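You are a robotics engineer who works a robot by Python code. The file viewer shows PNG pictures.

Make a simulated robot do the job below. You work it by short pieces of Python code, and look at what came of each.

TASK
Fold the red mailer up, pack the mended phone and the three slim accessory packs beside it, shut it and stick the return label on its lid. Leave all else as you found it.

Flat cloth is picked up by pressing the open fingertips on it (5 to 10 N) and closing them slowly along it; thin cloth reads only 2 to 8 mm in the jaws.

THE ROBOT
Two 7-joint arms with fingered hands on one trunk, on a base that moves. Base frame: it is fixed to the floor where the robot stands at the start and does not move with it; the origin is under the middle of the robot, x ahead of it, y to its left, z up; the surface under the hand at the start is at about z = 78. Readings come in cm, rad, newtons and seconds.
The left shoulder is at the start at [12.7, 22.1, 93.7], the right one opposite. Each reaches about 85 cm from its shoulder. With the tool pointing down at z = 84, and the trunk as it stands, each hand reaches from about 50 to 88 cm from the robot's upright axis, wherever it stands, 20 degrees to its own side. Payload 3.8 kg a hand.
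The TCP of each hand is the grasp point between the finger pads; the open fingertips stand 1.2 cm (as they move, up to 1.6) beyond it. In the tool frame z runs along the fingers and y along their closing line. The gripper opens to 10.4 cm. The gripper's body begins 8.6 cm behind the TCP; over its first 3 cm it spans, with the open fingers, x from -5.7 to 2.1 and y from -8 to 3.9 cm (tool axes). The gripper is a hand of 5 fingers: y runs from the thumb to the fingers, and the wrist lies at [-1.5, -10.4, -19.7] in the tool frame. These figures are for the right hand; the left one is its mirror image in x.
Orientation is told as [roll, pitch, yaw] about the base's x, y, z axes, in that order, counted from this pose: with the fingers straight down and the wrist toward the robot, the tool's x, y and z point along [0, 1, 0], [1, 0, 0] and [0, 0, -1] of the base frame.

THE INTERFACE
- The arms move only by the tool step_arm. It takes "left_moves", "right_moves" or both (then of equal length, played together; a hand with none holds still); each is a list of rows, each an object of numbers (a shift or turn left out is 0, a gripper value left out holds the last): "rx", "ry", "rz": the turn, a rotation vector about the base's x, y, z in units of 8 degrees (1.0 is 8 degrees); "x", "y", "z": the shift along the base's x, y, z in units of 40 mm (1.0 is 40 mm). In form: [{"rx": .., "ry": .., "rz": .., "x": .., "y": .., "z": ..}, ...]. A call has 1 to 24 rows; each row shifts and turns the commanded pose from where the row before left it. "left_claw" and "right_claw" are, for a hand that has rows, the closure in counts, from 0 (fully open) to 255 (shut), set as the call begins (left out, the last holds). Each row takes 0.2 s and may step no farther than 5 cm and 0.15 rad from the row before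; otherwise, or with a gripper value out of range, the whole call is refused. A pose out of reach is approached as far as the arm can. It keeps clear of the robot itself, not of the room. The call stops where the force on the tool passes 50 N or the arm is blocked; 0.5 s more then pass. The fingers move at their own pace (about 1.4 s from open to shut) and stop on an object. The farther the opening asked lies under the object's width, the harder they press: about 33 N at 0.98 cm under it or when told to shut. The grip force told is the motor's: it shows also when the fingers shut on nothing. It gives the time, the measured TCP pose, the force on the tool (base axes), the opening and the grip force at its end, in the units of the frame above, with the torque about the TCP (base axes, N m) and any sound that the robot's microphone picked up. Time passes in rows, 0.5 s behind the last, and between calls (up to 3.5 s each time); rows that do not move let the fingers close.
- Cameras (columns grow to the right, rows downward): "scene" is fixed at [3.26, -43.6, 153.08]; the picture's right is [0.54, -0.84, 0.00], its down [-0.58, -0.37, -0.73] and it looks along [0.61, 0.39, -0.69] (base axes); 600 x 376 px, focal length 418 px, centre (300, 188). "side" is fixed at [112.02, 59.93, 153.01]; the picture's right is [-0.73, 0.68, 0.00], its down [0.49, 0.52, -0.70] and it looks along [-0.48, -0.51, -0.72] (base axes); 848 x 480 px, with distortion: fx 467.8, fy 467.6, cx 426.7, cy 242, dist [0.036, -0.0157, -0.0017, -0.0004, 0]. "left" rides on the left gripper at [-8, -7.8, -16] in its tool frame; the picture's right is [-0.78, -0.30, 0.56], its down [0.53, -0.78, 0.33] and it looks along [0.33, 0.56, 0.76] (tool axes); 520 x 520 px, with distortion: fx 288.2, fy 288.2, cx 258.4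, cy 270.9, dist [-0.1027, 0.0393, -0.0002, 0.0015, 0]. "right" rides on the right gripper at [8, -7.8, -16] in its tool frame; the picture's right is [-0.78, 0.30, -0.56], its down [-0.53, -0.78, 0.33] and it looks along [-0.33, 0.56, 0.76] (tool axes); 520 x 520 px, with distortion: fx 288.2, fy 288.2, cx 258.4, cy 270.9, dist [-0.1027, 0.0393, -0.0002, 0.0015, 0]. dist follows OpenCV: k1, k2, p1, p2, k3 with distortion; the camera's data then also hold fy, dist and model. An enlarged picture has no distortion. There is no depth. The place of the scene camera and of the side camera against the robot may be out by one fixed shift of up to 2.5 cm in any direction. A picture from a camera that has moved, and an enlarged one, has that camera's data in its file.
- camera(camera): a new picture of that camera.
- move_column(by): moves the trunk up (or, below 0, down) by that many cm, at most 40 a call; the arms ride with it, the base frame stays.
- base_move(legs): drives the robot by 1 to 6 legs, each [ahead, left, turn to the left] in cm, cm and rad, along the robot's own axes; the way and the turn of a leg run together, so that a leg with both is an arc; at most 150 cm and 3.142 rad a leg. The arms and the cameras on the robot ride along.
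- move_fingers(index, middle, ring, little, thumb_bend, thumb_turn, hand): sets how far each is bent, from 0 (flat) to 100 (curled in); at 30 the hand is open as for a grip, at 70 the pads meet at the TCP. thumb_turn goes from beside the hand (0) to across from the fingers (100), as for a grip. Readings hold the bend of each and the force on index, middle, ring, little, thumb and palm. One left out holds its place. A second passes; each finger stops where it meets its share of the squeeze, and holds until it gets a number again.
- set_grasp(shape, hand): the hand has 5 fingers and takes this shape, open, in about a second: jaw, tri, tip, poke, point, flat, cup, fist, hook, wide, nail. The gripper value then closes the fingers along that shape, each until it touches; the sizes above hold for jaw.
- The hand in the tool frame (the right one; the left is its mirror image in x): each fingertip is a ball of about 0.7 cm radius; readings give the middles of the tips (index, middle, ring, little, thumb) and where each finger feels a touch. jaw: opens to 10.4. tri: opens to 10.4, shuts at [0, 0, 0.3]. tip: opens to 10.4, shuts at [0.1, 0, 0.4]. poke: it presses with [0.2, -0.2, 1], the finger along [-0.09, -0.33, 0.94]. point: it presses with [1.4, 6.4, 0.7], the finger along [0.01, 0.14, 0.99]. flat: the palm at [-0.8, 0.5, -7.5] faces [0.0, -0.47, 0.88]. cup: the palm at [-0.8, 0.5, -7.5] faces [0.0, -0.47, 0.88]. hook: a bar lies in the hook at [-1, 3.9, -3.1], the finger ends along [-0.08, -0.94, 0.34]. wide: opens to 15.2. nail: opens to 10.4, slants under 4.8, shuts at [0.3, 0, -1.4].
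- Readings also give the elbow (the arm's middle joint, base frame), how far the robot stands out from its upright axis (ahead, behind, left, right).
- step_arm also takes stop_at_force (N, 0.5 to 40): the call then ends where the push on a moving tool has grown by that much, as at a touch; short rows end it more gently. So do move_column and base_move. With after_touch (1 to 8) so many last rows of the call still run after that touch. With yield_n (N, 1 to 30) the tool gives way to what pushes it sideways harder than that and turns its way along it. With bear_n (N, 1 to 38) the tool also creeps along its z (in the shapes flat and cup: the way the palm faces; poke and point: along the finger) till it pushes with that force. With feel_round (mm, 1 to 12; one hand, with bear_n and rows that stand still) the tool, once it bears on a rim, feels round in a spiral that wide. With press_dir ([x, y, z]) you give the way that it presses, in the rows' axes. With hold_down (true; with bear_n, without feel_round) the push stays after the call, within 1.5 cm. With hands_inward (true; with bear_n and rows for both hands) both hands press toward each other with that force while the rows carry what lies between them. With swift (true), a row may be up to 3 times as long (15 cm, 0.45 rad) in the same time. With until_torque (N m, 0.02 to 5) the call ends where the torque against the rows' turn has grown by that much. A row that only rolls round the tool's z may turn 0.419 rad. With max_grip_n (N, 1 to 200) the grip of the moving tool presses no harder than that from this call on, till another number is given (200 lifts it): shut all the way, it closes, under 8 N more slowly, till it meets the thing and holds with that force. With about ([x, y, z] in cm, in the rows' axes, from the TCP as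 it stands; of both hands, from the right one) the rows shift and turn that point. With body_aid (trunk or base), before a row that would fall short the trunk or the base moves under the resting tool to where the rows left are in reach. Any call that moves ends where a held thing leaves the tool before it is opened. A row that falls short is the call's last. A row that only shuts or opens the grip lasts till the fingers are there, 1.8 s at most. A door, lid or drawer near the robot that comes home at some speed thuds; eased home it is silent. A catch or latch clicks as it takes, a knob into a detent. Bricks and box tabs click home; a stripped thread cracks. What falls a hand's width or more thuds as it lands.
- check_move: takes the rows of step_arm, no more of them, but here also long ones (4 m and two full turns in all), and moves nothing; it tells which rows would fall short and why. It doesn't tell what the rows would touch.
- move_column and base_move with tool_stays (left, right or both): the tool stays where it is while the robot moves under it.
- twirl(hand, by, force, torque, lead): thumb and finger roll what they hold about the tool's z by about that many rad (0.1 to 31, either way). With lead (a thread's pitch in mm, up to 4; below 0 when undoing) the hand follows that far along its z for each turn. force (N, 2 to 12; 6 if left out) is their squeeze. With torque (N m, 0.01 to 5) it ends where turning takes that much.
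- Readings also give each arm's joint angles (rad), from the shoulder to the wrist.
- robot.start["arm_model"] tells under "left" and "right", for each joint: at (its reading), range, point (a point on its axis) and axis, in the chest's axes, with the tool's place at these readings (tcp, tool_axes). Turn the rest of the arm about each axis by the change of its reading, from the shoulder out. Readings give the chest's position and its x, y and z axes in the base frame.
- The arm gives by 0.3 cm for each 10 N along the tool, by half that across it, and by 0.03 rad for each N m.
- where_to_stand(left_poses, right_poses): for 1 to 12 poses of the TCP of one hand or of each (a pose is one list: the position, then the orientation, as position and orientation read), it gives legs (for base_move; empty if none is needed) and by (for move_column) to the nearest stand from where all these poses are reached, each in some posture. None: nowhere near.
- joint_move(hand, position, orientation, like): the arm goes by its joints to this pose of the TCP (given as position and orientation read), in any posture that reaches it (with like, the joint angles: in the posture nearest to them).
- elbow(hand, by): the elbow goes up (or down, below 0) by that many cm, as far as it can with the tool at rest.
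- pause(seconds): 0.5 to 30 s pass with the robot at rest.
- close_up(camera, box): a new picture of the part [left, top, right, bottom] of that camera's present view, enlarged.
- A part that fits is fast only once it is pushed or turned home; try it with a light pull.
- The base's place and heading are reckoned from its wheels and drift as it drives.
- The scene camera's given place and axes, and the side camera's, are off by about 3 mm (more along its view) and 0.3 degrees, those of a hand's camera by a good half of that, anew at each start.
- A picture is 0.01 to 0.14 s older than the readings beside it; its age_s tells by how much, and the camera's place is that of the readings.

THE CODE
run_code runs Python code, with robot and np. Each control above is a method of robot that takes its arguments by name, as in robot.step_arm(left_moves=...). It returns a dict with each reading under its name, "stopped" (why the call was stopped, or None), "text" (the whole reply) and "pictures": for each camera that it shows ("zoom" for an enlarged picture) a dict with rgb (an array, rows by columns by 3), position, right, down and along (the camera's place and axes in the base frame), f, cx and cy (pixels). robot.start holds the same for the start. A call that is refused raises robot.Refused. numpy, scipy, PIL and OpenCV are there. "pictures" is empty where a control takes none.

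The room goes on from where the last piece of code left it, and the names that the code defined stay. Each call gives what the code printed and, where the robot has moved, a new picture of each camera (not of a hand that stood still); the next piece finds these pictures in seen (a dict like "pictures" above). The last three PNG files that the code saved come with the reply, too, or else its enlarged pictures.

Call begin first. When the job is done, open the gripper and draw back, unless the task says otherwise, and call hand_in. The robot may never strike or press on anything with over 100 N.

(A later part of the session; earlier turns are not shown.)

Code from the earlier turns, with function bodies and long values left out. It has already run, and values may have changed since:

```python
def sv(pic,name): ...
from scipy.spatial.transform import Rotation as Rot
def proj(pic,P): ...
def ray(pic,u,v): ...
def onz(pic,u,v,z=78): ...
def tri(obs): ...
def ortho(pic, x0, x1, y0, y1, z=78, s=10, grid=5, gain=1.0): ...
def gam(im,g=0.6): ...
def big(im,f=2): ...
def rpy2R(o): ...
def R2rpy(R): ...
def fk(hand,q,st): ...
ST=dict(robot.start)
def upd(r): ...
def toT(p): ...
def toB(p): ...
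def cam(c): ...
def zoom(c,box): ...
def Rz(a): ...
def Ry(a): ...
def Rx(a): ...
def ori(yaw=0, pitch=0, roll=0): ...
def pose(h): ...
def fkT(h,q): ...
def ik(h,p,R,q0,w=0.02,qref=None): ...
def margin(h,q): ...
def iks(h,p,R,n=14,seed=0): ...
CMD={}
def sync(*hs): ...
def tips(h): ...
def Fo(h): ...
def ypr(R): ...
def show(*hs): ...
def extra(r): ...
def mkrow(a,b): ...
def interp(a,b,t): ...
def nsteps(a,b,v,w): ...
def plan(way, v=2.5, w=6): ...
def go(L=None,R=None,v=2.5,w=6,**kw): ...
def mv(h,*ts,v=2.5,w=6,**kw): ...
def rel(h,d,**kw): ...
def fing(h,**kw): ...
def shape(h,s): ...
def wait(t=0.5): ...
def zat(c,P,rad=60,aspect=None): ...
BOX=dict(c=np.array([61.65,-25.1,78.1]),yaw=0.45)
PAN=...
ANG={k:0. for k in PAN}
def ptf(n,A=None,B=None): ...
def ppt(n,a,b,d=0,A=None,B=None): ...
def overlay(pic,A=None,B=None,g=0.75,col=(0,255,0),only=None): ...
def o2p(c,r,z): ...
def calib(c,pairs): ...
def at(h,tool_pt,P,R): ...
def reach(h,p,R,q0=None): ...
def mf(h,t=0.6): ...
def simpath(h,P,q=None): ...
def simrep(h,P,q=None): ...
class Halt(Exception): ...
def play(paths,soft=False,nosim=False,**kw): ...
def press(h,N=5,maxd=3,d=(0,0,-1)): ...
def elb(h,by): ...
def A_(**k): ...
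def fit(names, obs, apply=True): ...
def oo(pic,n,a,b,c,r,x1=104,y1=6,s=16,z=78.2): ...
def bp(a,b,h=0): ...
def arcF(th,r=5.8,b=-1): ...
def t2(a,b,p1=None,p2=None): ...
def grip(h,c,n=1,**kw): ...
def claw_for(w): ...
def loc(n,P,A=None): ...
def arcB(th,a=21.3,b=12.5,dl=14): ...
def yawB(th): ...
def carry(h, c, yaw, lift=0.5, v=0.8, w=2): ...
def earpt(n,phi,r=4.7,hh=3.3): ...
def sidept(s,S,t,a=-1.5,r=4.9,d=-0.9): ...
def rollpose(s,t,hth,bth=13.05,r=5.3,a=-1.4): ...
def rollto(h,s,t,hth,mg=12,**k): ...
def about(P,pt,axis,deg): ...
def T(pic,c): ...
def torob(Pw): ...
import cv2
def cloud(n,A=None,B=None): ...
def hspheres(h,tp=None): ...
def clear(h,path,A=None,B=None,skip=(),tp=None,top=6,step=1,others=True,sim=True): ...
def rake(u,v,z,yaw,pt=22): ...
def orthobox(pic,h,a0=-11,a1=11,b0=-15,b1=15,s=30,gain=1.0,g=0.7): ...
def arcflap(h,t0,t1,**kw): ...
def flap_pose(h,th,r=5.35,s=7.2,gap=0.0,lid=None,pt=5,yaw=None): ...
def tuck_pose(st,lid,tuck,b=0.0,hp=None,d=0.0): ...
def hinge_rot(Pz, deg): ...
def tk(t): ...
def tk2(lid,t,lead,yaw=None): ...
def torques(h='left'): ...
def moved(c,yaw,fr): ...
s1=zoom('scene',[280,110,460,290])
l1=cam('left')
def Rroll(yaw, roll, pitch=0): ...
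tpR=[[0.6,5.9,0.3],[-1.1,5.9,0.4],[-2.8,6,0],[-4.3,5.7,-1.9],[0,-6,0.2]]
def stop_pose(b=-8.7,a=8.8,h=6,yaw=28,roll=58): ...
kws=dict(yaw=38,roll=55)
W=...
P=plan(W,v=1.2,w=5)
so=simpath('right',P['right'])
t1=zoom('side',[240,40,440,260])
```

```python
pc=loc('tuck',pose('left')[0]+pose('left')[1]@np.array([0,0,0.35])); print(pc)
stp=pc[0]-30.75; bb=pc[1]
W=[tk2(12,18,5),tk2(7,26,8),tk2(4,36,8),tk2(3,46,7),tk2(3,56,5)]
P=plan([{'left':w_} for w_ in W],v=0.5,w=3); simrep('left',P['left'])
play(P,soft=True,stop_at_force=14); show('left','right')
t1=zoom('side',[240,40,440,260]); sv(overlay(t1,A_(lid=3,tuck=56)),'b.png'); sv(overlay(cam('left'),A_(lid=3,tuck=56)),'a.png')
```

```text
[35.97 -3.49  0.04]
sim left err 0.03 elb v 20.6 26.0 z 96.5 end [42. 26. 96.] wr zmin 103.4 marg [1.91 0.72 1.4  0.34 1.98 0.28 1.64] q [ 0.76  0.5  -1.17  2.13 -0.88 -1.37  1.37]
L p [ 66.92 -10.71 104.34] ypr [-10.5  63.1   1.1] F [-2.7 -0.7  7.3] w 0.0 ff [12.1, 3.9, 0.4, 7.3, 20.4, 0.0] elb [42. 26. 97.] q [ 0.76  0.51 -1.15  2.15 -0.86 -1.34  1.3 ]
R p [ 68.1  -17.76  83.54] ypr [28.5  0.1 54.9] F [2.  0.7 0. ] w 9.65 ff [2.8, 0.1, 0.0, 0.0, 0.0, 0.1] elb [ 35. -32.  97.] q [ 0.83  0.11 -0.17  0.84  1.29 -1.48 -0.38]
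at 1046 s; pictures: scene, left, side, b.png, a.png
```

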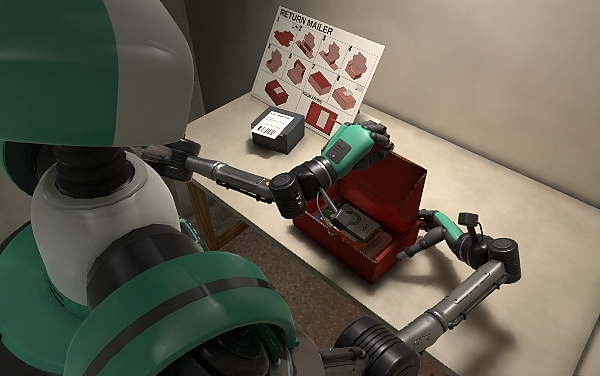

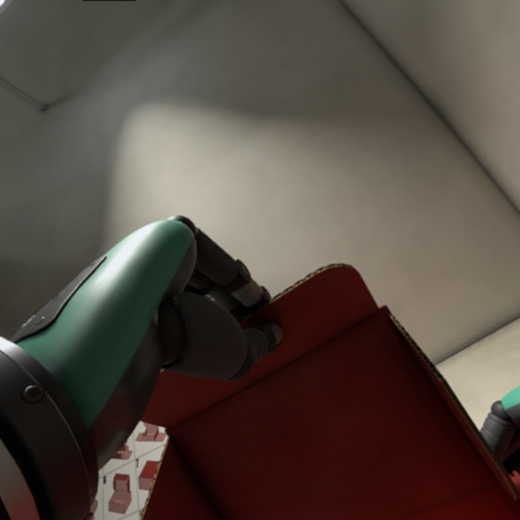

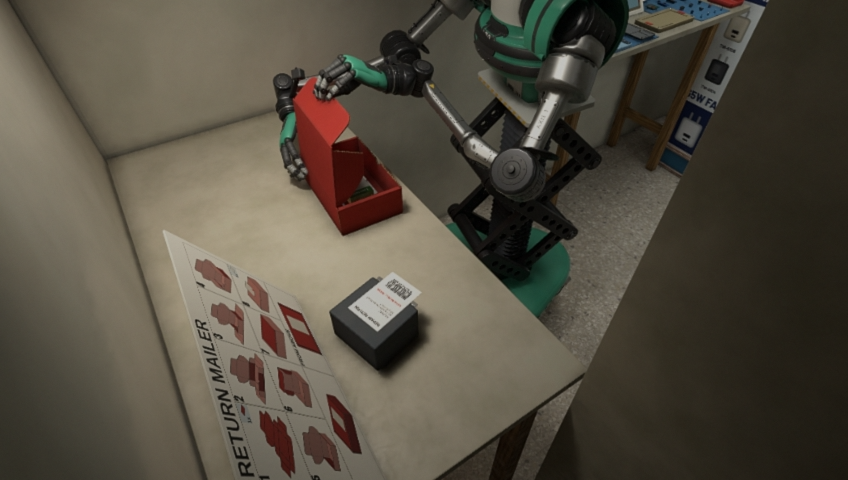

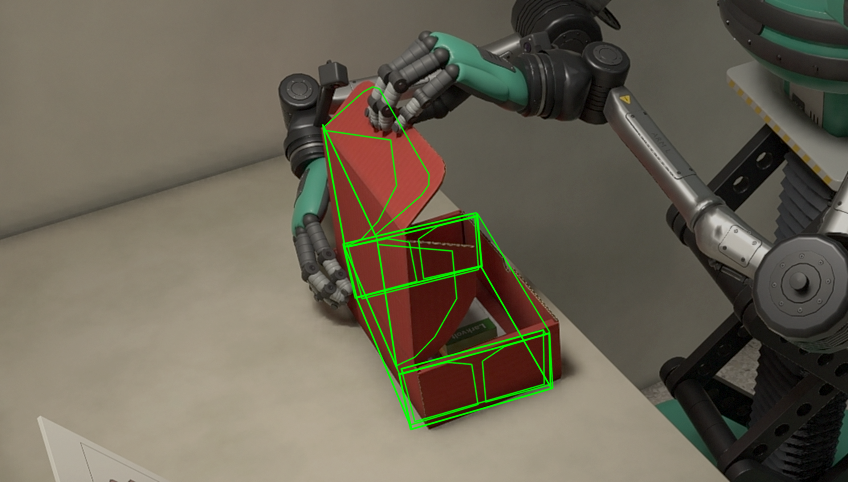

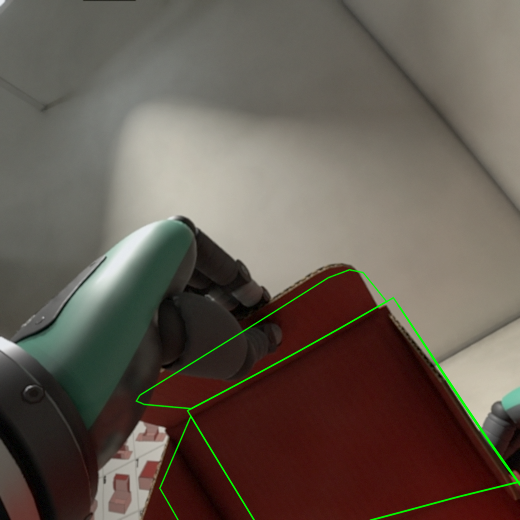

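```python
from scipy.optimize import minimize
def masks(pic):
    im=cv2.GaussianBlur(pic['rgb'].astype(np.float32),(0,0),0.8); r,g,b=im[...,0],im[...,1],im[...,2]
    red=((r-g)/(r+g+6)>0.27)&(r>14)
    bg=(~red)&(r>=g*0.97)&(r>b*1.07)&(r>55)&((r-g)/(r+g+6)<0.13)
    return red,bg
SILP=('base','F','B','lid','tuck','dL','dR','SL','SR','TL','TR')
def sil(pic,A,B):
    m=np.zeros(pic['rgb'].shape[:2],np.uint8)
    for n in SILP:
        pg=np.array(PAN[n][3],float)
        o=ppt(n,0,0,0,A,B); ea=ppt(n,1,0,0,A,B)-o; eb=ppt(n,0,1,0,A,B)-o; en=ppt(n,0,0,1,A,B)-o
        for d in (-0.12,0.12):
            Pw=o+pg[:,:1]*ea+pg[:,1:2]*eb+d*en
            uv=np.array(proj(pic,Pw)); uv=uv if uv.shape[-1]==2 else uv.T
            if not np.isfinite(uv).all() or np.abs(uv).max()>3000: continue
            cv2.fillPoly(m,[np.round(uv*16).astype(np.int32)],255,cv2.LINE_AA,4)
    return m.astype(np.float32)/255
def autofit(pics,names,apply=True,it=2):
    Ms=[]
    for p_ in pics:
        red,bg=masks(p_); Ms.append(red.astype(np.float32)-bg.astype(np.float32))
    def unpack(x):
        A=dict(ANG); B=dict(c=BOX['c'].copy(),yaw=BOX['yaw'])
        for n,v_ in zip(names,x):
            if n in 'uv': B['c']['uv'.index(n)]+=v_*0.3
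            elif n=='yaw': B['yaw']+=v_*1.5
            elif n in('tuck','dL','dR'): A[n]+=v_*4
            else: A[n]+=v_*1.5
        return A,B
    def cost(x):
        A,B=unpack(x); return -sum((sil(p_,A,B)*M).sum() for p_,M in zip(pics,Ms))
    x=np.zeros(len(names))
    for k in range(it):
        sim=np.vstack([x]+[x+np.eye(len(x))[i]*(1.5 if k==0 else 0.6) for i in range(len(x))])
        x=minimize(cost,x,method='Nelder-Mead',options=dict(initial_simplex=sim,xatol=0.03,fatol=3,maxfev=260)).x
    A,B=unpack(x)
    print('fit',np.round(B['c'][:2],2),round(B['yaw'],1),{n:round(float(A[n]),1) for n in names if n in A})
    if apply: ANG.update(A); BOX.update(B)
def views(): 
    c=bp(0,0,10); out=[]
    for cn,hw,hh in (('side',95,85),('scene',125,95)):
        pic=cam(cn); u_,v_=np.array(proj(pic,c[None])).ravel()
        out.append(zoom(cn,[int(u_-hw),int(max(0,v_-hh)),int(u_+hw),int(v_+hh)]))
    return out
import time as _t; t0_=_t.time()
ANG['lid']=7; ANG['tuck']=47; BOX['yaw']=-4
V=views(); autofit(V,['u','v','yaw','lid','tuck']); print(_t.time()-t0_)
sv(overlay(V[0]),'a.png'); sv(overlay(V[1]),'b.png'); sv(overlay(cam('left')),'c.png')
print([np.round(loc('tuck',t_),2) for t_ in tips('left')], torques())
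```

```text
fit [64.49 -7.  ] -4.0 {'lid': 4.4, 'tuck': 47.7}
6.776080131530762
[array([36.04, -4.07, -0.57]), array([35.89, -2.34, -0.36]), array([36.27, -0.79, -0.46]), array([37.03,  0.96, -0.22]), array([35.86, -3.4 ,  0.8 ])] {'F': array([ 2.6, -0.9, -5.1]), 'M': 0.108, 'lid': -0.127, 'tuck': 0.234}
at 1048 s; pictures: scene, right, side, a.png, b.png, c.png
```

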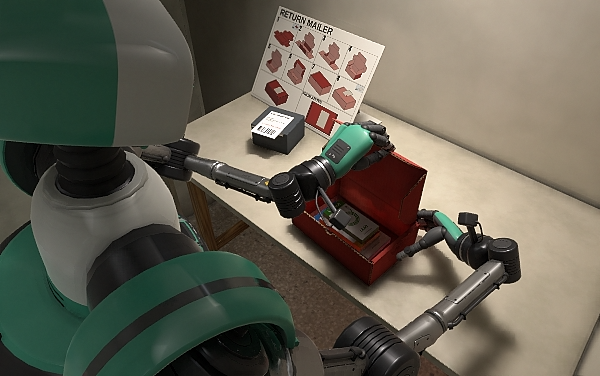

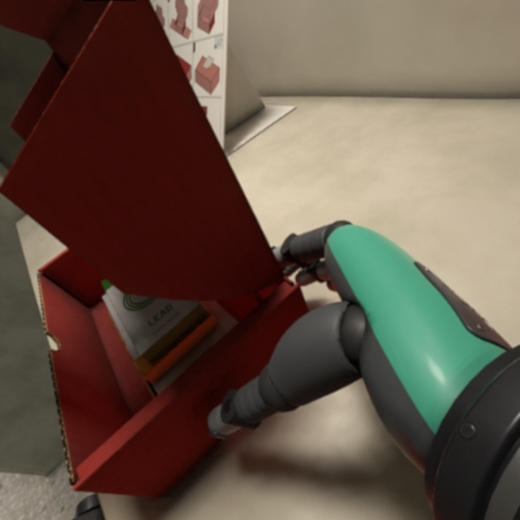

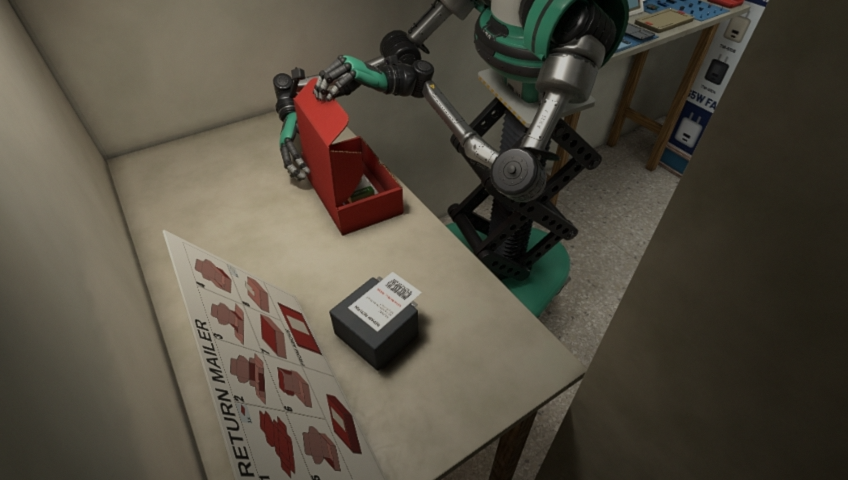

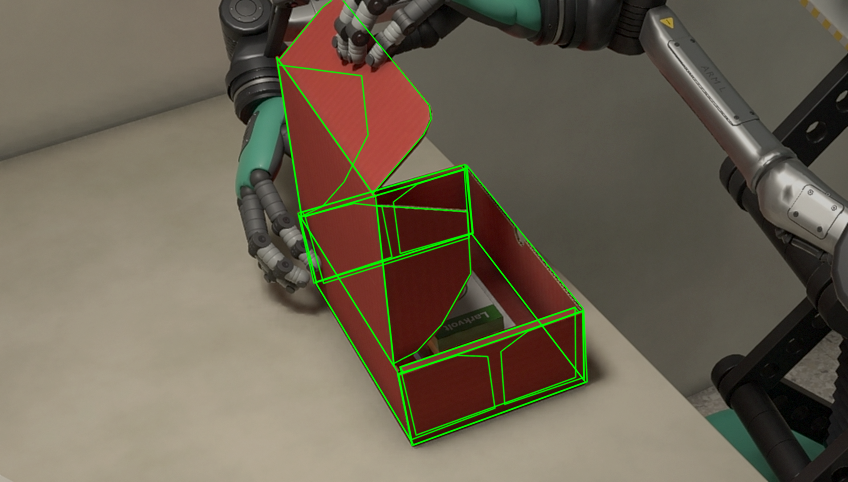

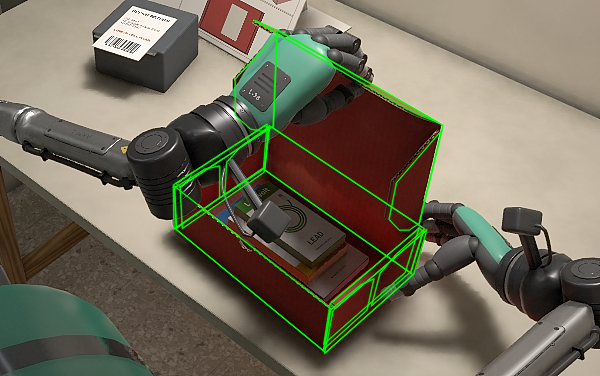

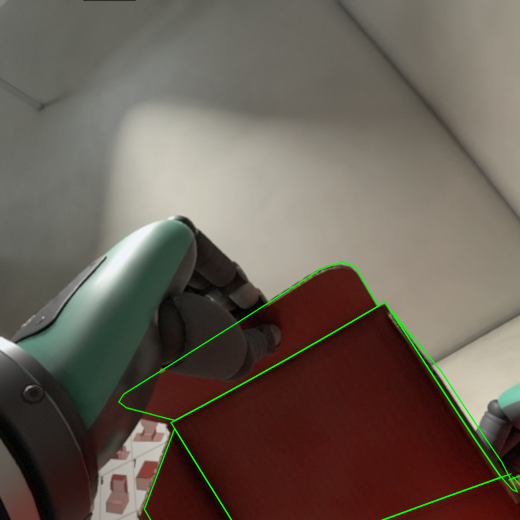

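```python
pc=loc('tuck',pose('left')[0]+pose('left')[1]@np.array([0,0,0.35])); print(pc)
stp=pc[0]-30.75; bb=pc[1]
W=[tk2(4,62,6,-9),tk2(4,72,2,-8),tk2(4,82,-2,-7),tk2(4,92,-6,-6),tk2(4,101,-9,-5)]
P=plan([{'left':w_} for w_ in W],v=0.5,w=3); simrep('left',P['left'])
clear('left',[W[-1]],A=A_(lid=4,tuck=101),skip=('idx','mid','ring','lit','thumb'),sim=False)
play(P,soft=True,stop_at_force=10); show('left','right')
ANG['tuck']=97
V=views(); autofit(V,['u','v','yaw','lid','tuck'])
sv(overlay(V[0]),'a.png'); sv(overlay(V[1]),'b.png'); sv(overlay(cam('left')),'c.png')
print([np.round(loc('tuck',t_),2) for t_ in tips('left')], torques())
```

```text
[35.72 -3.53  0.04]
sim left err 0.0 elb v 23.5 26.3 z 94.5 end [41. 23. 95.] wr zmin 87.5 marg [1.85 0.8  1.19 0.41 1.21 0.48 1.13] q [ 0.72  0.4  -1.38  1.65 -1.65 -1.53  1.87]
clear left [('w2-F', 2.5, 0), ('wrist-F', 4.3, 0), ('palm2-tuck', 4.4, 0), ('palm1-tuck', 4.5, 0), ('cam-F', 4.5, 0), ('cam-SR', 4.6, 0)]
L p [ 65.9  -10.95 100.16] ypr [177.2  85.2 177.3] F [-1.6 -0.3  3. ] w 0.0 ff [10.6, 5.1, 0.7, 3.6, 15.5, 0.1] elb [41. 24. 95.] q [ 0.72  0.43 -1.38  1.69 -1.64 -1.49  1.83]
R p [ 68.07 -17.84  83.44] ypr [28.5  0.2 54.9] F [ 2.2 -0.2  0.9] w 10.14 ff [2.0, 0.0, 0.0, 0.0, 0.0, 0.1] elb [ 35. -32.  97.] q [ 0.83  0.11 -0.17  0.85  1.29 -1.48 -0.38]
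fit [64.26 -7.12] -3.5 {'lid': 3.8, 'tuck': 98.2}
[array([35.7 , -4.54, -0.66]), array([35.61, -2.57, -0.71]), array([36.05, -1.06, -0.72]), array([37.18,  0.64, -0.43]), array([35.89, -3.77,  0.58])] {'F': array([ 1.3,  0.6, -4.1]), 'M': -0.04, 'lid': 0.028, 'tuck': 0.189}
at 1052 s; pictures: scene, left, side, a.png, b.png, c.png
```

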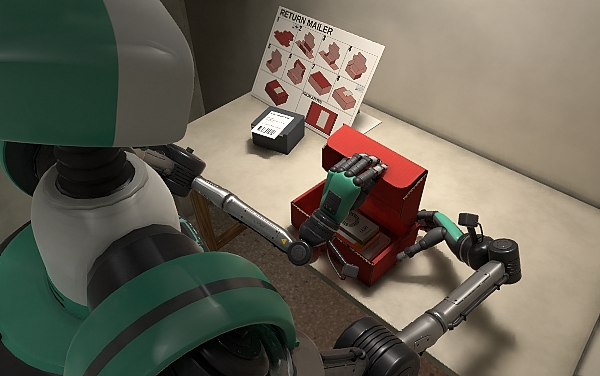

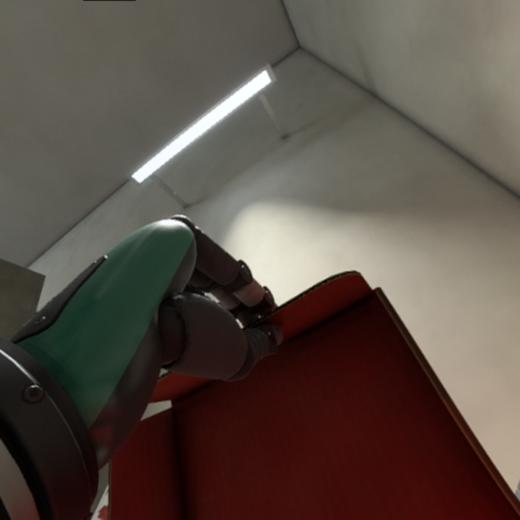

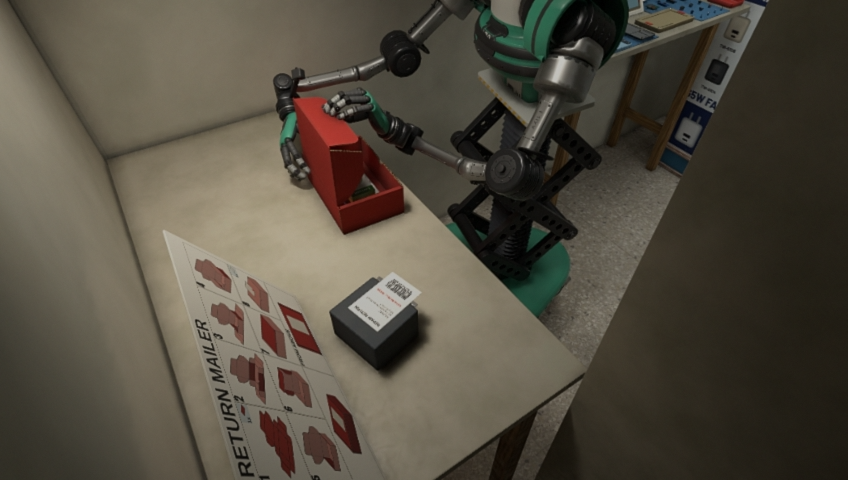

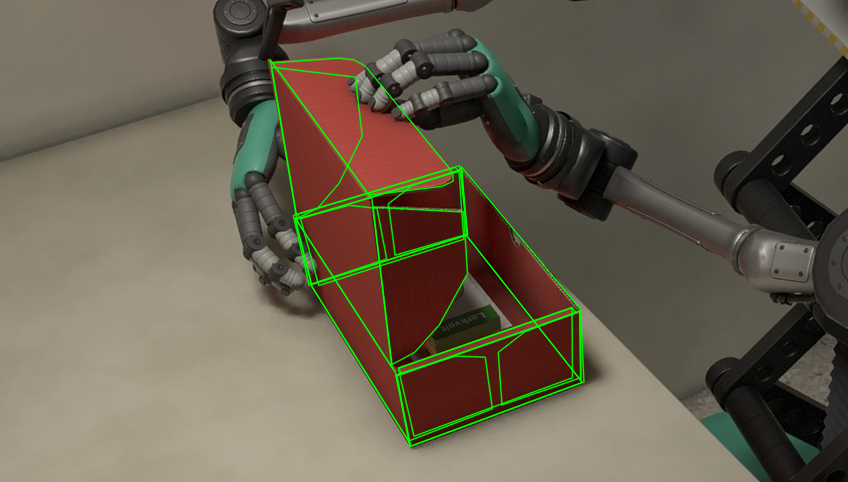

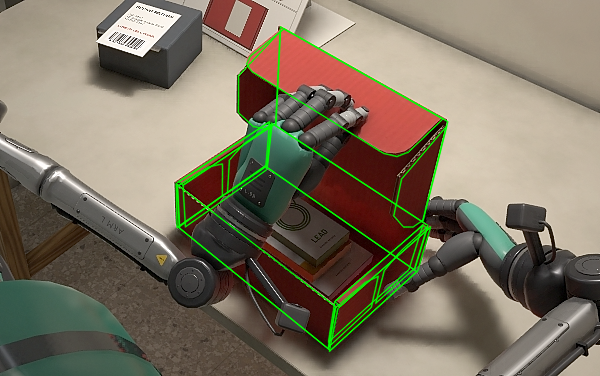

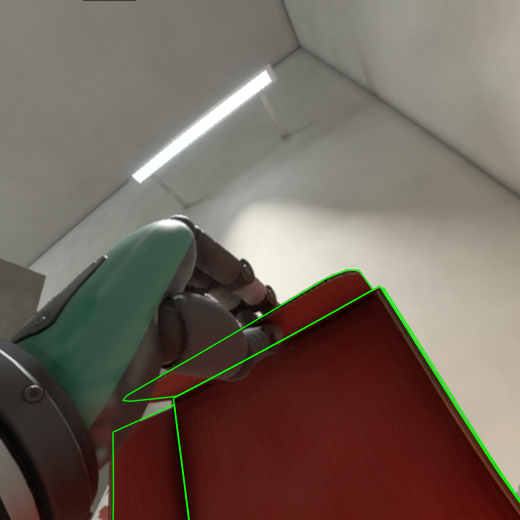

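```python
pc=loc('tuck',pose('left')[0]+pose('left')[1]@np.array([0,0,0.35])); stp=pc[0]-30.75; bb=pc[1]
W=[tk2(6,88,-5,-5),tk2(8,76,-2,-5),tk2(10,64,0,-5)]
play(plan([{'left':w_} for w_ in W],v=0.5,w=3),soft=True,stop_at_force=10); show('left'); print(mf('left'))
grip('left',claw_for(3.5),n=4,max_grip_n=200); sync('left')
p,R=CMD['left']; mv('left',(p-R[:,2]*5.5,R),v=0.8); show('left')
ANG['tuck']=60; ANG['lid']=10
V=views(); autofit(V,['u','v','yaw','lid','tuck'])
sv(overlay(V[0]),'a.png'); sv(overlay(V[1]),'b.png'); sv(overlay(cam('left')),'c.png')
```

```text
L p [ 64.35 -10.86 102.47] ypr [-6.4 72.7  1.1] F [ 0.3  1.6 -0.6] w 0.0 ff [9.2, 3.7, 0.1, 3.6, 17.1, 0.0] elb [40. 25. 94.] q [ 0.67  0.46 -1.25  2.07 -1.21 -1.41  1.42]
[-0.21  0.41 -0.83]
L p [ 58.95 -10.36 104.19] ypr [-5.8 72.8  0.5] F [ 1.   0.2 -0.7] w 3.01 ff [0.0, 0.0, 0.0, 0.0, 0.0, 0.1] elb [39. 26. 94.] q [ 0.62  0.46 -1.31  2.21 -1.28 -1.5   1.31]
fit [64.17 -7.24] -2.9 {'lid': 10.0, 'tuck': 62.0}
at 1062 s; pictures: scene, left, side, a.png, b.png, c.png
```

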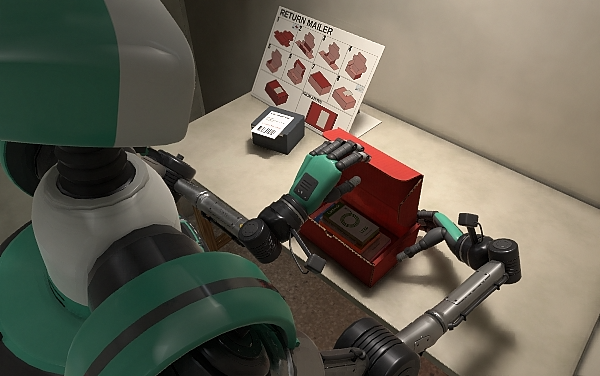

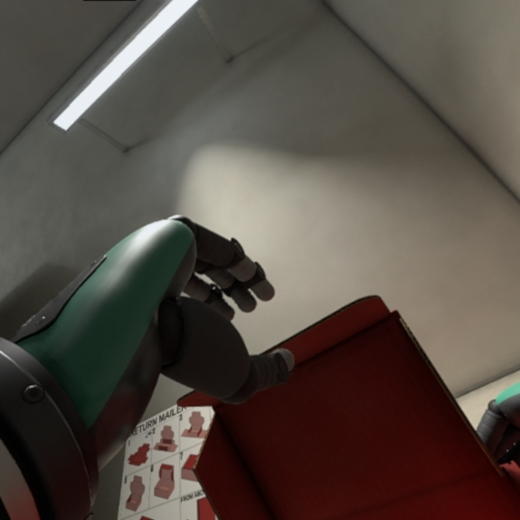

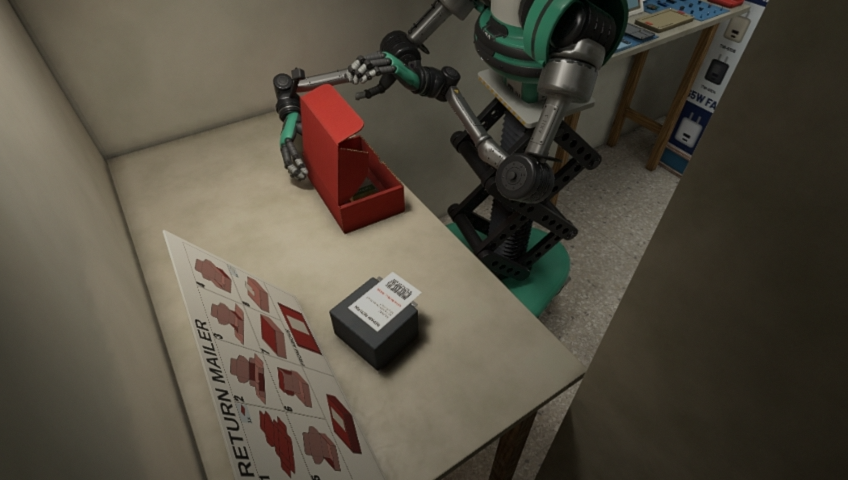

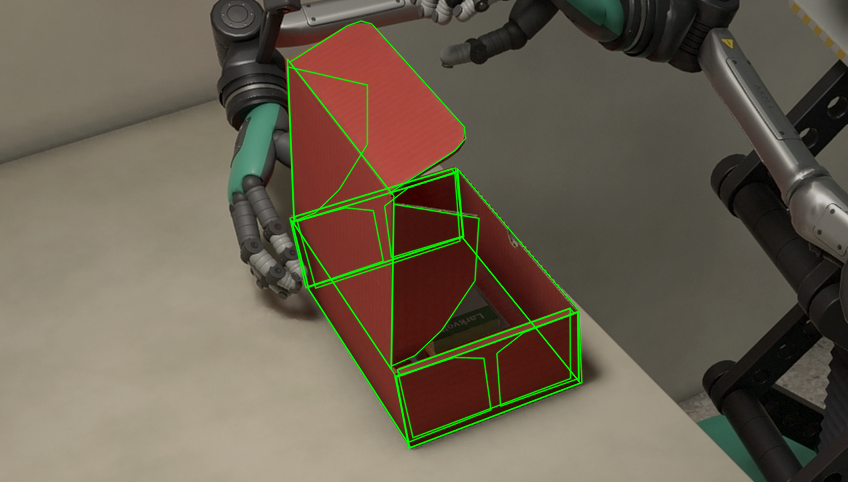

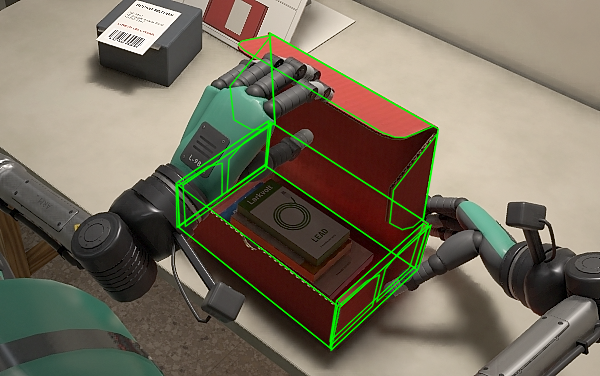

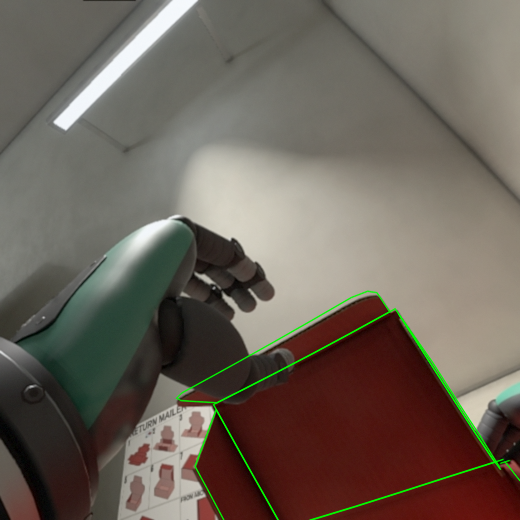

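```python
DD=6.9
def close_pose(lid,th,b=-4.8,st=None,gap=0.0,pmin=0.0,fg=0.05):
    A=A_(lid=lid,tuck=th)
    pit=pmin
    for k in range(4):
        s_=5.5-0.85*np.radians((lid+th-72)-pit) if st is None else st
        Tp=ppt('tuck',30.75+s_,b,-(0.85+gap),A)
        o=ppt('lid',30.75,b,-(0.85+fg),A); dl=ppt('lid',29.75,b,-(0.85+fg),A)-o
        w_=o-Tp; bq=w_@dl; disc=bq*bq-(w_@w_-DD*DD); sl=-bq+np.sqrt(max(disc,0))
        Fp=o+dl*sl; d=Fp-Tp; ea=bp(1,0,0)-bp(0,0,0)
        pit=max(pmin,np.degrees(np.arctan2(d[2],d@ea)))
    Rr=ori(BOX['yaw'],pit)
    close_pose.info=(round(s_,2),round(sl,2),round(pit,1))
    return (Tp-Rr@np.array([0,-DD/2,0.3]),Rr)
SEQ=[(10,62),(12,70),(18,77),(28,80),(38,82),(46,86),(52,94),(56,101),(60,105),(64,105),(68,104)]
tp5=[[-0.6,3.45,0.4],[1.1,3.45,0.45],[2.75,3.5,0],[4.25,3.4,-1.3],[0,-3.45,0.3]]
for l_,t_ in SEQ:
    cp=close_pose(l_,t_); tipp=loc('base',ppt('tuck',37.8,0,-0.15,A_(lid=l_,tuck=t_)))
    print(l_,t_,close_pose.info,np.round(cp[0],1),'tip a,h',np.round(tipp[[0,2]],2),end=' '); clear('left',[cp],A=A_(lid=l_,tuck=t_),sim=False,tp=tp5,top=3,skip=(('thumb','tuck'),))
W0=[{'left':([60,-10,108],ori(-4,45))},{'left':([65,-11.5,108],ori(-3,10))},{'left':close_pose(10,62,gap=1.5)}]
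P=plan(W0+[{'left':close_pose(*s_)} for s_ in SEQ],v=1,w=4); simrep('left',P['left']); clear('left',plan(W0,v=1,w=4)['left'],tp=tp5)
```

```text
10 62 (np.float64(5.5), np.float64(1.02), 0.0) [ 68.  -12.1 103.8] tip a,h [-1.07 25.2 ] clear left [('mid-tuck', 2.4, 0), ('mid-lid', 2.4, 0), ('idx-lid', 2.4, 0)]
12 70 (np.float64(5.35), np.float64(1.35), 0.0) [ 67.2 -12.1 102.8] tip a,h [-1.92 23.92] clear left [('mid-tuck', 1.5, 0), ('mid-lid', 1.5, 0), ('idx-lid', 1.6, 0)]
18 77 (np.float64(5.16), np.float64(1.85), 0.0) [ 65.6 -12.  101.2] tip a,h [-3.57 21.94] clear left [('mid-tuck', 0.9, 0), ('mid-lid', 0.9, 0), ('idx-lid', 1.0, 0)]
28 80 (np.float64(4.97), np.float64(2.27), 0.0) [ 63.4 -11.9  99.1] tip a,h [-5.77 19.37] clear left [('mid-lid', 0.5, 0), ('idx-lid', 0.6, 0), ('ring-lid', 0.7, 0)]
38 82 (np.float64(4.79), np.float64(2.62), np.float64(0.2)) [ 61.5 -11.8  96.7] tip a,h [-7.48 16.59] clear left [('mid-lid', 0.0, 0), ('idx-lid', 0.1, 0), ('ring-lid', 0.3, 0)]
46 86 (np.float64(4.74), np.float64(2.9), np.float64(8.8)) [ 60.3 -11.7  95. ] tip a,h [-8.27 13.97] clear left [('mid-lid', 0.0, 0), ('idx-lid', 0.1, 0), ('ring-lid', 0.3, 0)]
52 94 (np.float64(4.62), np.float64(3.55), np.float64(14.8)) [ 59.9 -11.7  93.3] tip a,h [-8.08 11.61] clear left [('mid-lid', 0.0, 0), ('idx-lid', 0.1, 0), ('ring-lid', 0.3, 0)]
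56 101 (np.float64(4.5), np.float64(4.22), np.float64(17.5)) [ 60.  -11.7  92.1] tip a,h [-7.56 10.07] clear left [('mid-lid', 0.0, 0), ('idx-lid', 0.1, 0), ('ring-lid', 0.3, 0)]
60 105 (np.float64(4.42), np.float64(4.63), np.float64(20.4)) [ 59.9 -11.7  91.1] tip a,h [-7.22  8.82] clear left [('mid-lid', 0.0, 0), ('idx-lid', 0.1, 0), ('ring-lid', 0.3, 0)]
64 105 (np.float64(4.42), np.float64(4.63), np.float64(24.4)) [ 59.5 -11.7  90.3] tip a,h [-7.27  7.76] clear left [('mid-lid', 0.0, 0), ('idx-lid', 0.1, 0), ('ring-lid', 0.3, 0)]
68 104 (np.float64(4.44), np.float64(4.53), np.float64(28.7)) [ 59.2 -11.6  89.4] tip a,h [-7.35  6.72] clear left [('mid-lid', 0.0, 0), ('idx-lid', 0.1, 0), ('ring-lid', 0.3, 0)]
sim left err 0.02 elb v 3.2 24.4 z 88.3 end [27. 18. 88.] wr zmin 101.5 marg [1.34 0.06 1.29 0.17 1.64 0.03 1.72] q [ 0.19  0.09 -0.87  2.1  -0.85 -1.41  0.94]
clear left [('thumb-tuck', 1.6, 20), ('mid-tuck', 3.8, 20), ('mid-lid', 3.8, 20), ('idx-lid', 3.9, 20), ('idx-tuck', 3.9, 20), ('ring-tuck', 4.2, 20)]
at 1062 s; pictures: none, as the robot has not moved
```

```python
mv('left',W0[0]['left'],v=1.2,w=4)
grip('left',claw_for(5.4),n=4); print(ST['left_fingertips'])
play(plan(W0[1:],v=1.2,w=4)); show('left')
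play(plan([{'left':close_pose(*s_)} for s_ in SEQ[:4]],v=0.5,w=3),soft=True,stop_at_force=8); show('left','right')
ANG['lid']=28; ANG['tuck']=80
V=views(); autofit(V,['u','v','yaw','lid','tuck'])
sv(overlay(V[0]),'a.png'); sv(overlay(V[1]),'b.png'); sv(gam(cam('right')['rgb'],0.6),'c.png')
print(np.round(loc('tuck',tips('left')[4]),2), np.round(loc('lid',tips('left')[1]),2), torques())
```

```text
[[-0.58, 3.33, 0.42], [1.1, 3.45, 0.45], [2.78, 3.54, 0.06], [4.25, 3.63, -1.23], [0.02, -3.57, 0.29]]
L p [ 68.68 -12.01 105.3 ] ypr [-2.7 -0.3  0. ] F [ 0.1 -0.2  0.1] w 5.08 ff [0.0, 0.0, 0.0, 0.1, 0.0, 0.0] elb [ 44.   7. 100.] q [ 0.95 -0.2  -0.44  1.7  -0.18 -2.    0.52]
L p [ 63.55 -11.81  99.15] ypr [-2.7 -0.3  0. ] F [0.5 0.2 0.2] w 5.36 ff [0.0, 0.0, 0.0, 0.0, 1.5, 0.1] elb [ 48.  17. 101.] q [ 1.02  0.21 -0.86  1.9   0.31 -1.98  1.05]
R p [ 68.2  -17.77  83.4 ] ypr [28.6 -0.  54.8] F [ 0.4 -0.3 -0.1] w 10.18 ff [0.1, 0.0, 0.0, 0.0, 0.0, 0.1] elb [ 35. -32.  97.] q [ 0.83  0.11 -0.17  0.84  1.29 -1.48 -0.38]
fit [64.05 -7.31] -3.0 {'lid': 28.3, 'tuck': 78.9}
[35.54 -4.66 -0.8 ] [29.18 -3.26 -1.66] {'F': array([ 0.2, -0.9, -1.7]), 'M': 0.088, 'lid': 0.196, 'tuck': 0.107}
at 1073 s; pictures: scene, left, side, a.png, b.png, c.png
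```

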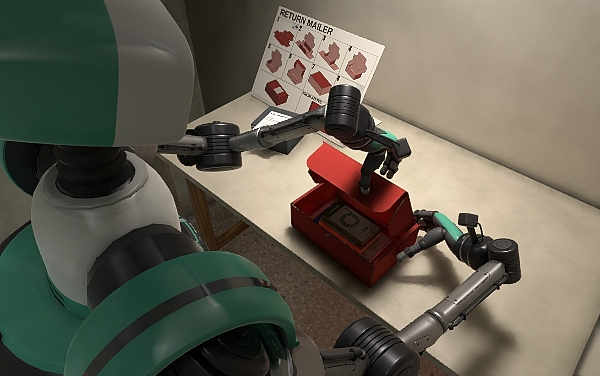

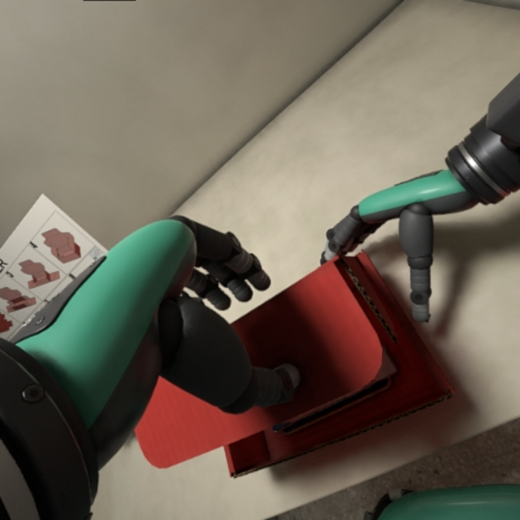

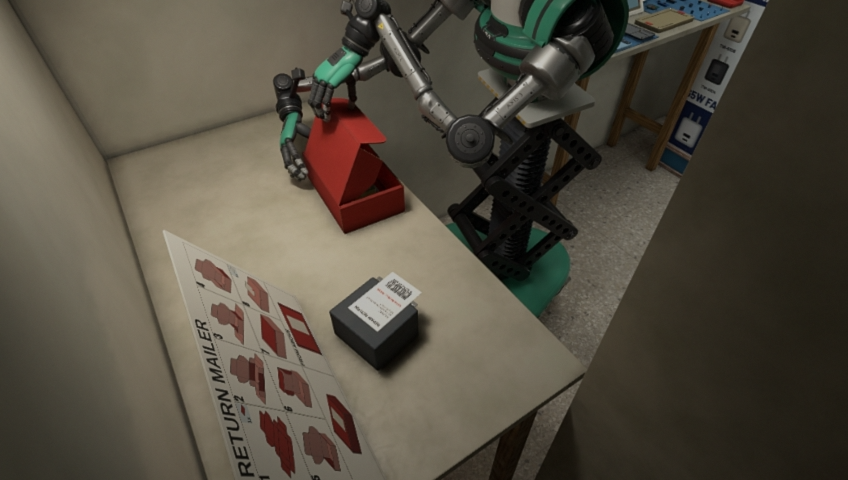

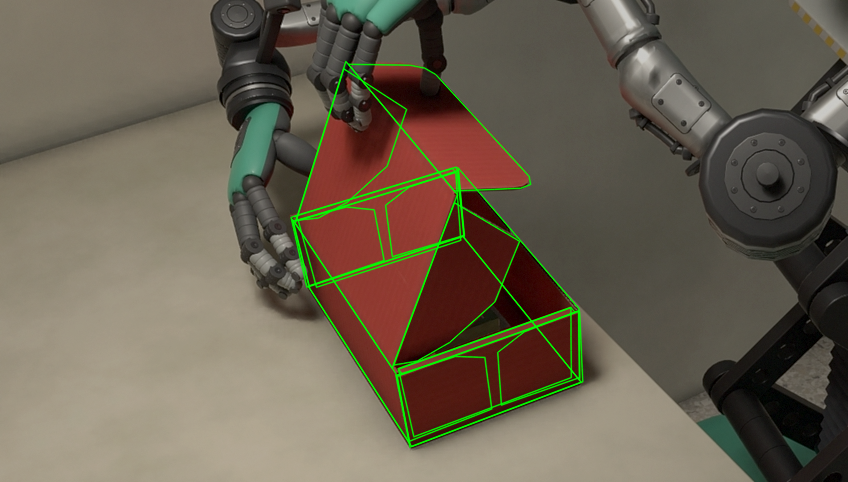

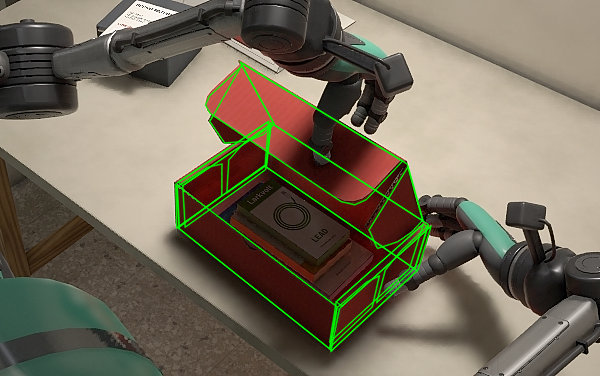

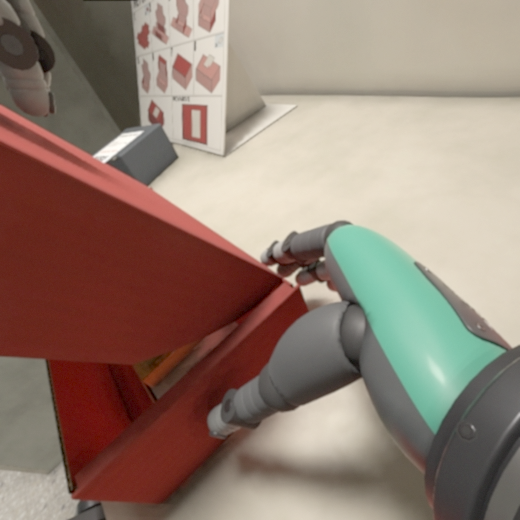

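```python
ti=loc('base',tips('right')[0]); print(ti)
ea=bp(1,0,0)-bp(0,0,0)
if ti[0]>8.85: rel('right',-ea*(ti[0]-8.8),v=0.2)
play(plan([{'left':close_pose(*s_)} for s_ in SEQ[4:6]],v=0.5,w=3),soft=True,stop_at_force=6); show('left','right')
ANG['lid']=46; ANG['tuck']=86
V=views(); autofit(V,['u','v','yaw','lid','tuck'])
sv(overlay(V[0]),'a.png'); sv(gam(V[1]['rgb'],0.6),'b.png'); sv(gam(cam('right')['rgb'],0.6),'c.png')
print(np.round(loc('tuck',tips('left')[4]),2), np.round(loc('lid',tips('left')[1]),2), torques())
```

```text
[ 9.25 -6.62  5.88]
L p [ 60.25 -11.63  95.09] ypr [-2.8  8.5  0.1] F [-1.5  0.6  1.8] w 5.45 ff [0.1, 0.0, 0.1, 0.0, 2.5, 0.0] elb [46. 20. 98.] q [ 0.9   0.29 -1.02  2.08  0.1  -1.92  1.17]
R p [ 67.68 -17.83  83.36] ypr [28.6 -0.  54.8] F [ 0.4 -0.1 -0.2] w 10.18 ff [0.0, 0.1, 0.1, 0.0, 0.0, 0.1] elb [ 34. -33.  97.] q [ 0.81  0.12 -0.17  0.88  1.29 -1.48 -0.37]
fit [64.04 -7.3 ] -3.0 {'lid': 46.4, 'tuck': 84.1}
[35.3  -4.72 -0.88] [27.84 -3.26 -1.  ] {'F': array([ 1.5, -0.2, -2.1]), 'M': 0.068, 'lid': 0.169, 'tuck': 0.101}
at 1078 s; pictures: scene, right, left, side, a.png, b.png, c.png
```

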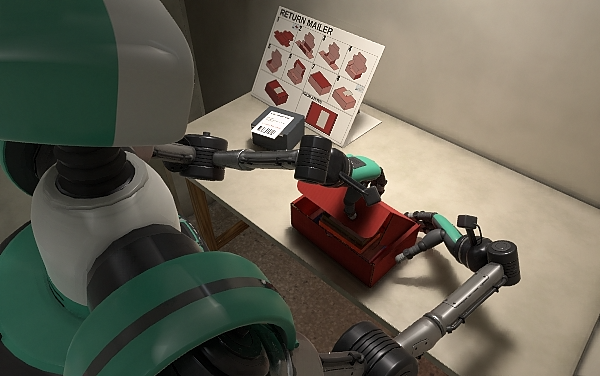

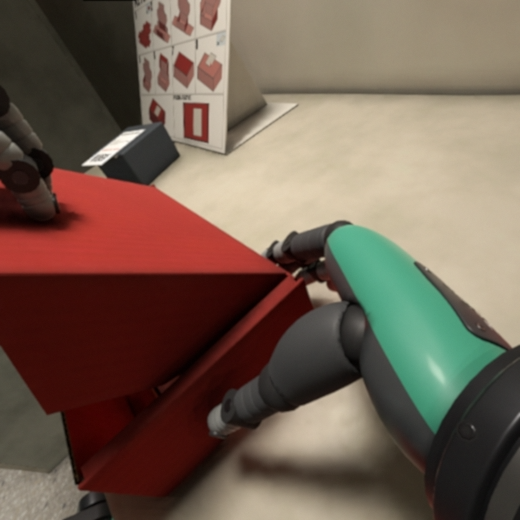

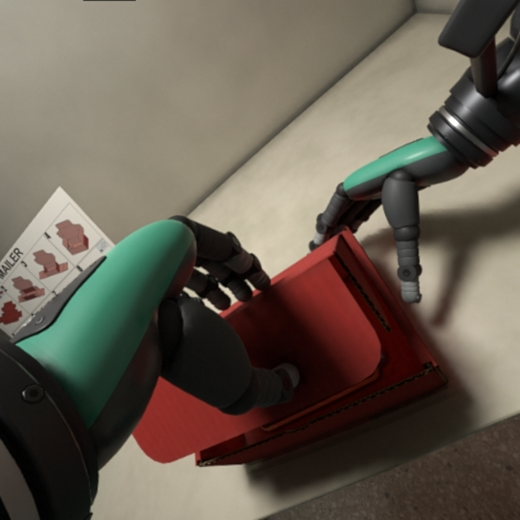

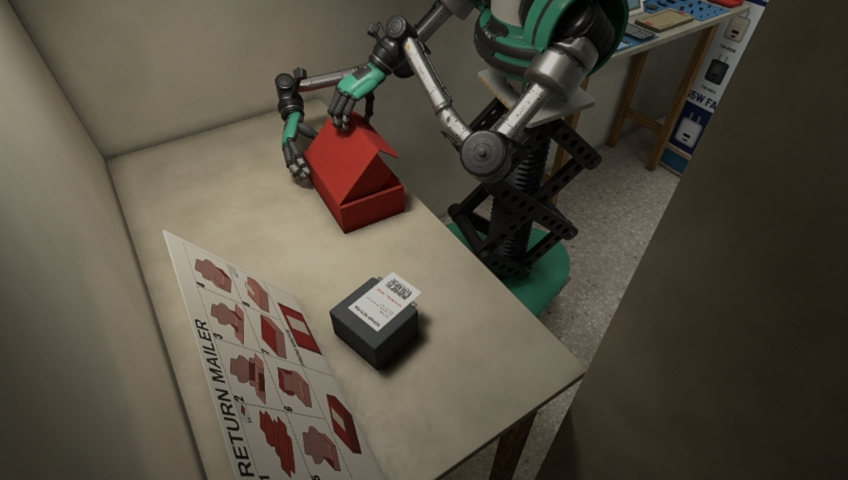

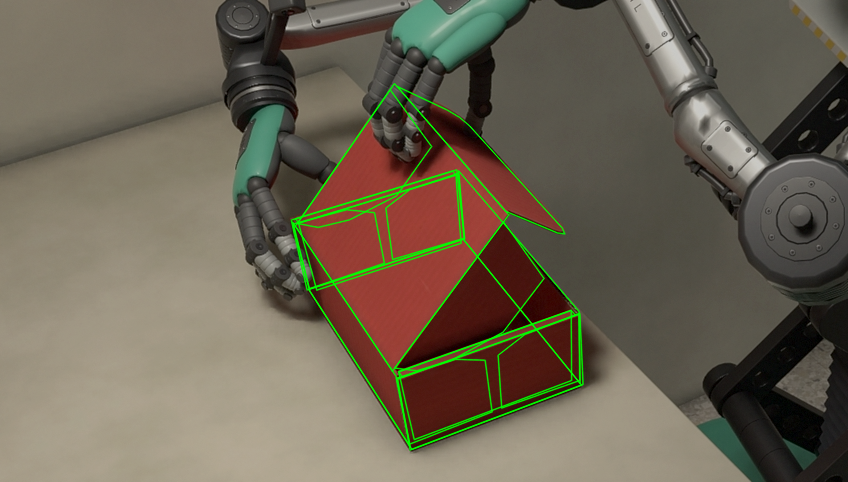

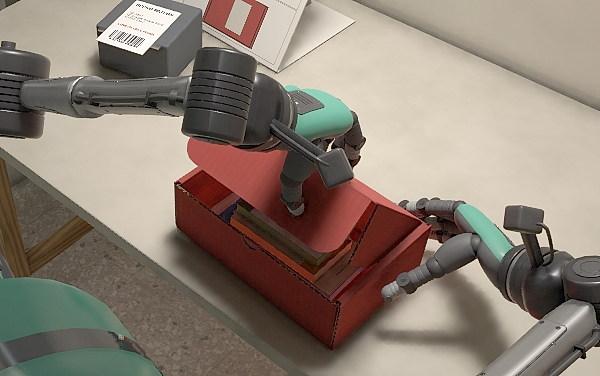

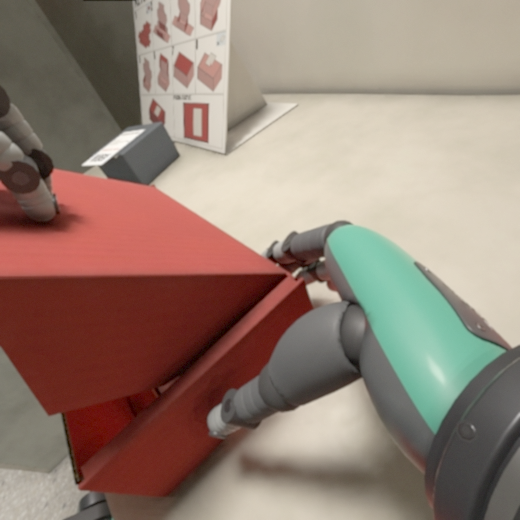

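```python
play(plan([{'left':close_pose(*s_)} for s_ in [(51,93),(55,100),(58,104)]],v=0.4,w=2),soft=True,stop_at_force=7); show('left','right')
ANG['lid']=58; ANG['tuck']=102
V=views(); autofit(V,['u','v','yaw','lid','tuck'])
sv(overlay(V[0]),'a.png'); sv(gam(V[1]['rgb'],0.6),'b.png'); sv(overlay(cam('left')),'c.png')
print(np.round(loc('tuck',tips('left')[4]),2), np.round(loc('lid',tips('left')[1]),2), torques(), np.round(loc('base',ppt('tuck',37.8,0,-0.15)),2))
```

```text
L p [ 59.92 -11.62  91.85] ypr [-2.9 18.5  0.2] F [-3.  -1.3  3. ] w 5.48 ff [0.2, 0.2, 0.0, 0.1, 3.5, 0.0] elb [44. 22. 97.] q [ 0.85  0.37 -1.19  2.12 -0.12 -1.81  1.28]
R p [ 67.55 -17.85  83.39] ypr [28.6 -0.  54.8] F [ 0.5  0.3 -0.5] w 10.18 ff [0.5, 0.0, 0.0, 0.0, 0.1, 0.0] elb [ 34. -32.  97.] q [ 0.81  0.12 -0.17  0.89  1.29 -1.48 -0.36]
fit [64.43 -7.32] -2.9 {'lid': 59.2, 'tuck': 99.0}
[34.86 -4.68 -1.07] [26.77 -3.28 -1.01] {'F': array([ 2.8, -0.6, -2.3]), 'M': 0.044, 'lid': 0.16, 'tuck': 0.081} [-7.9   0.    9.31]
at 1081 s; pictures: scene, left, side, a.png, b.png, c.png
```

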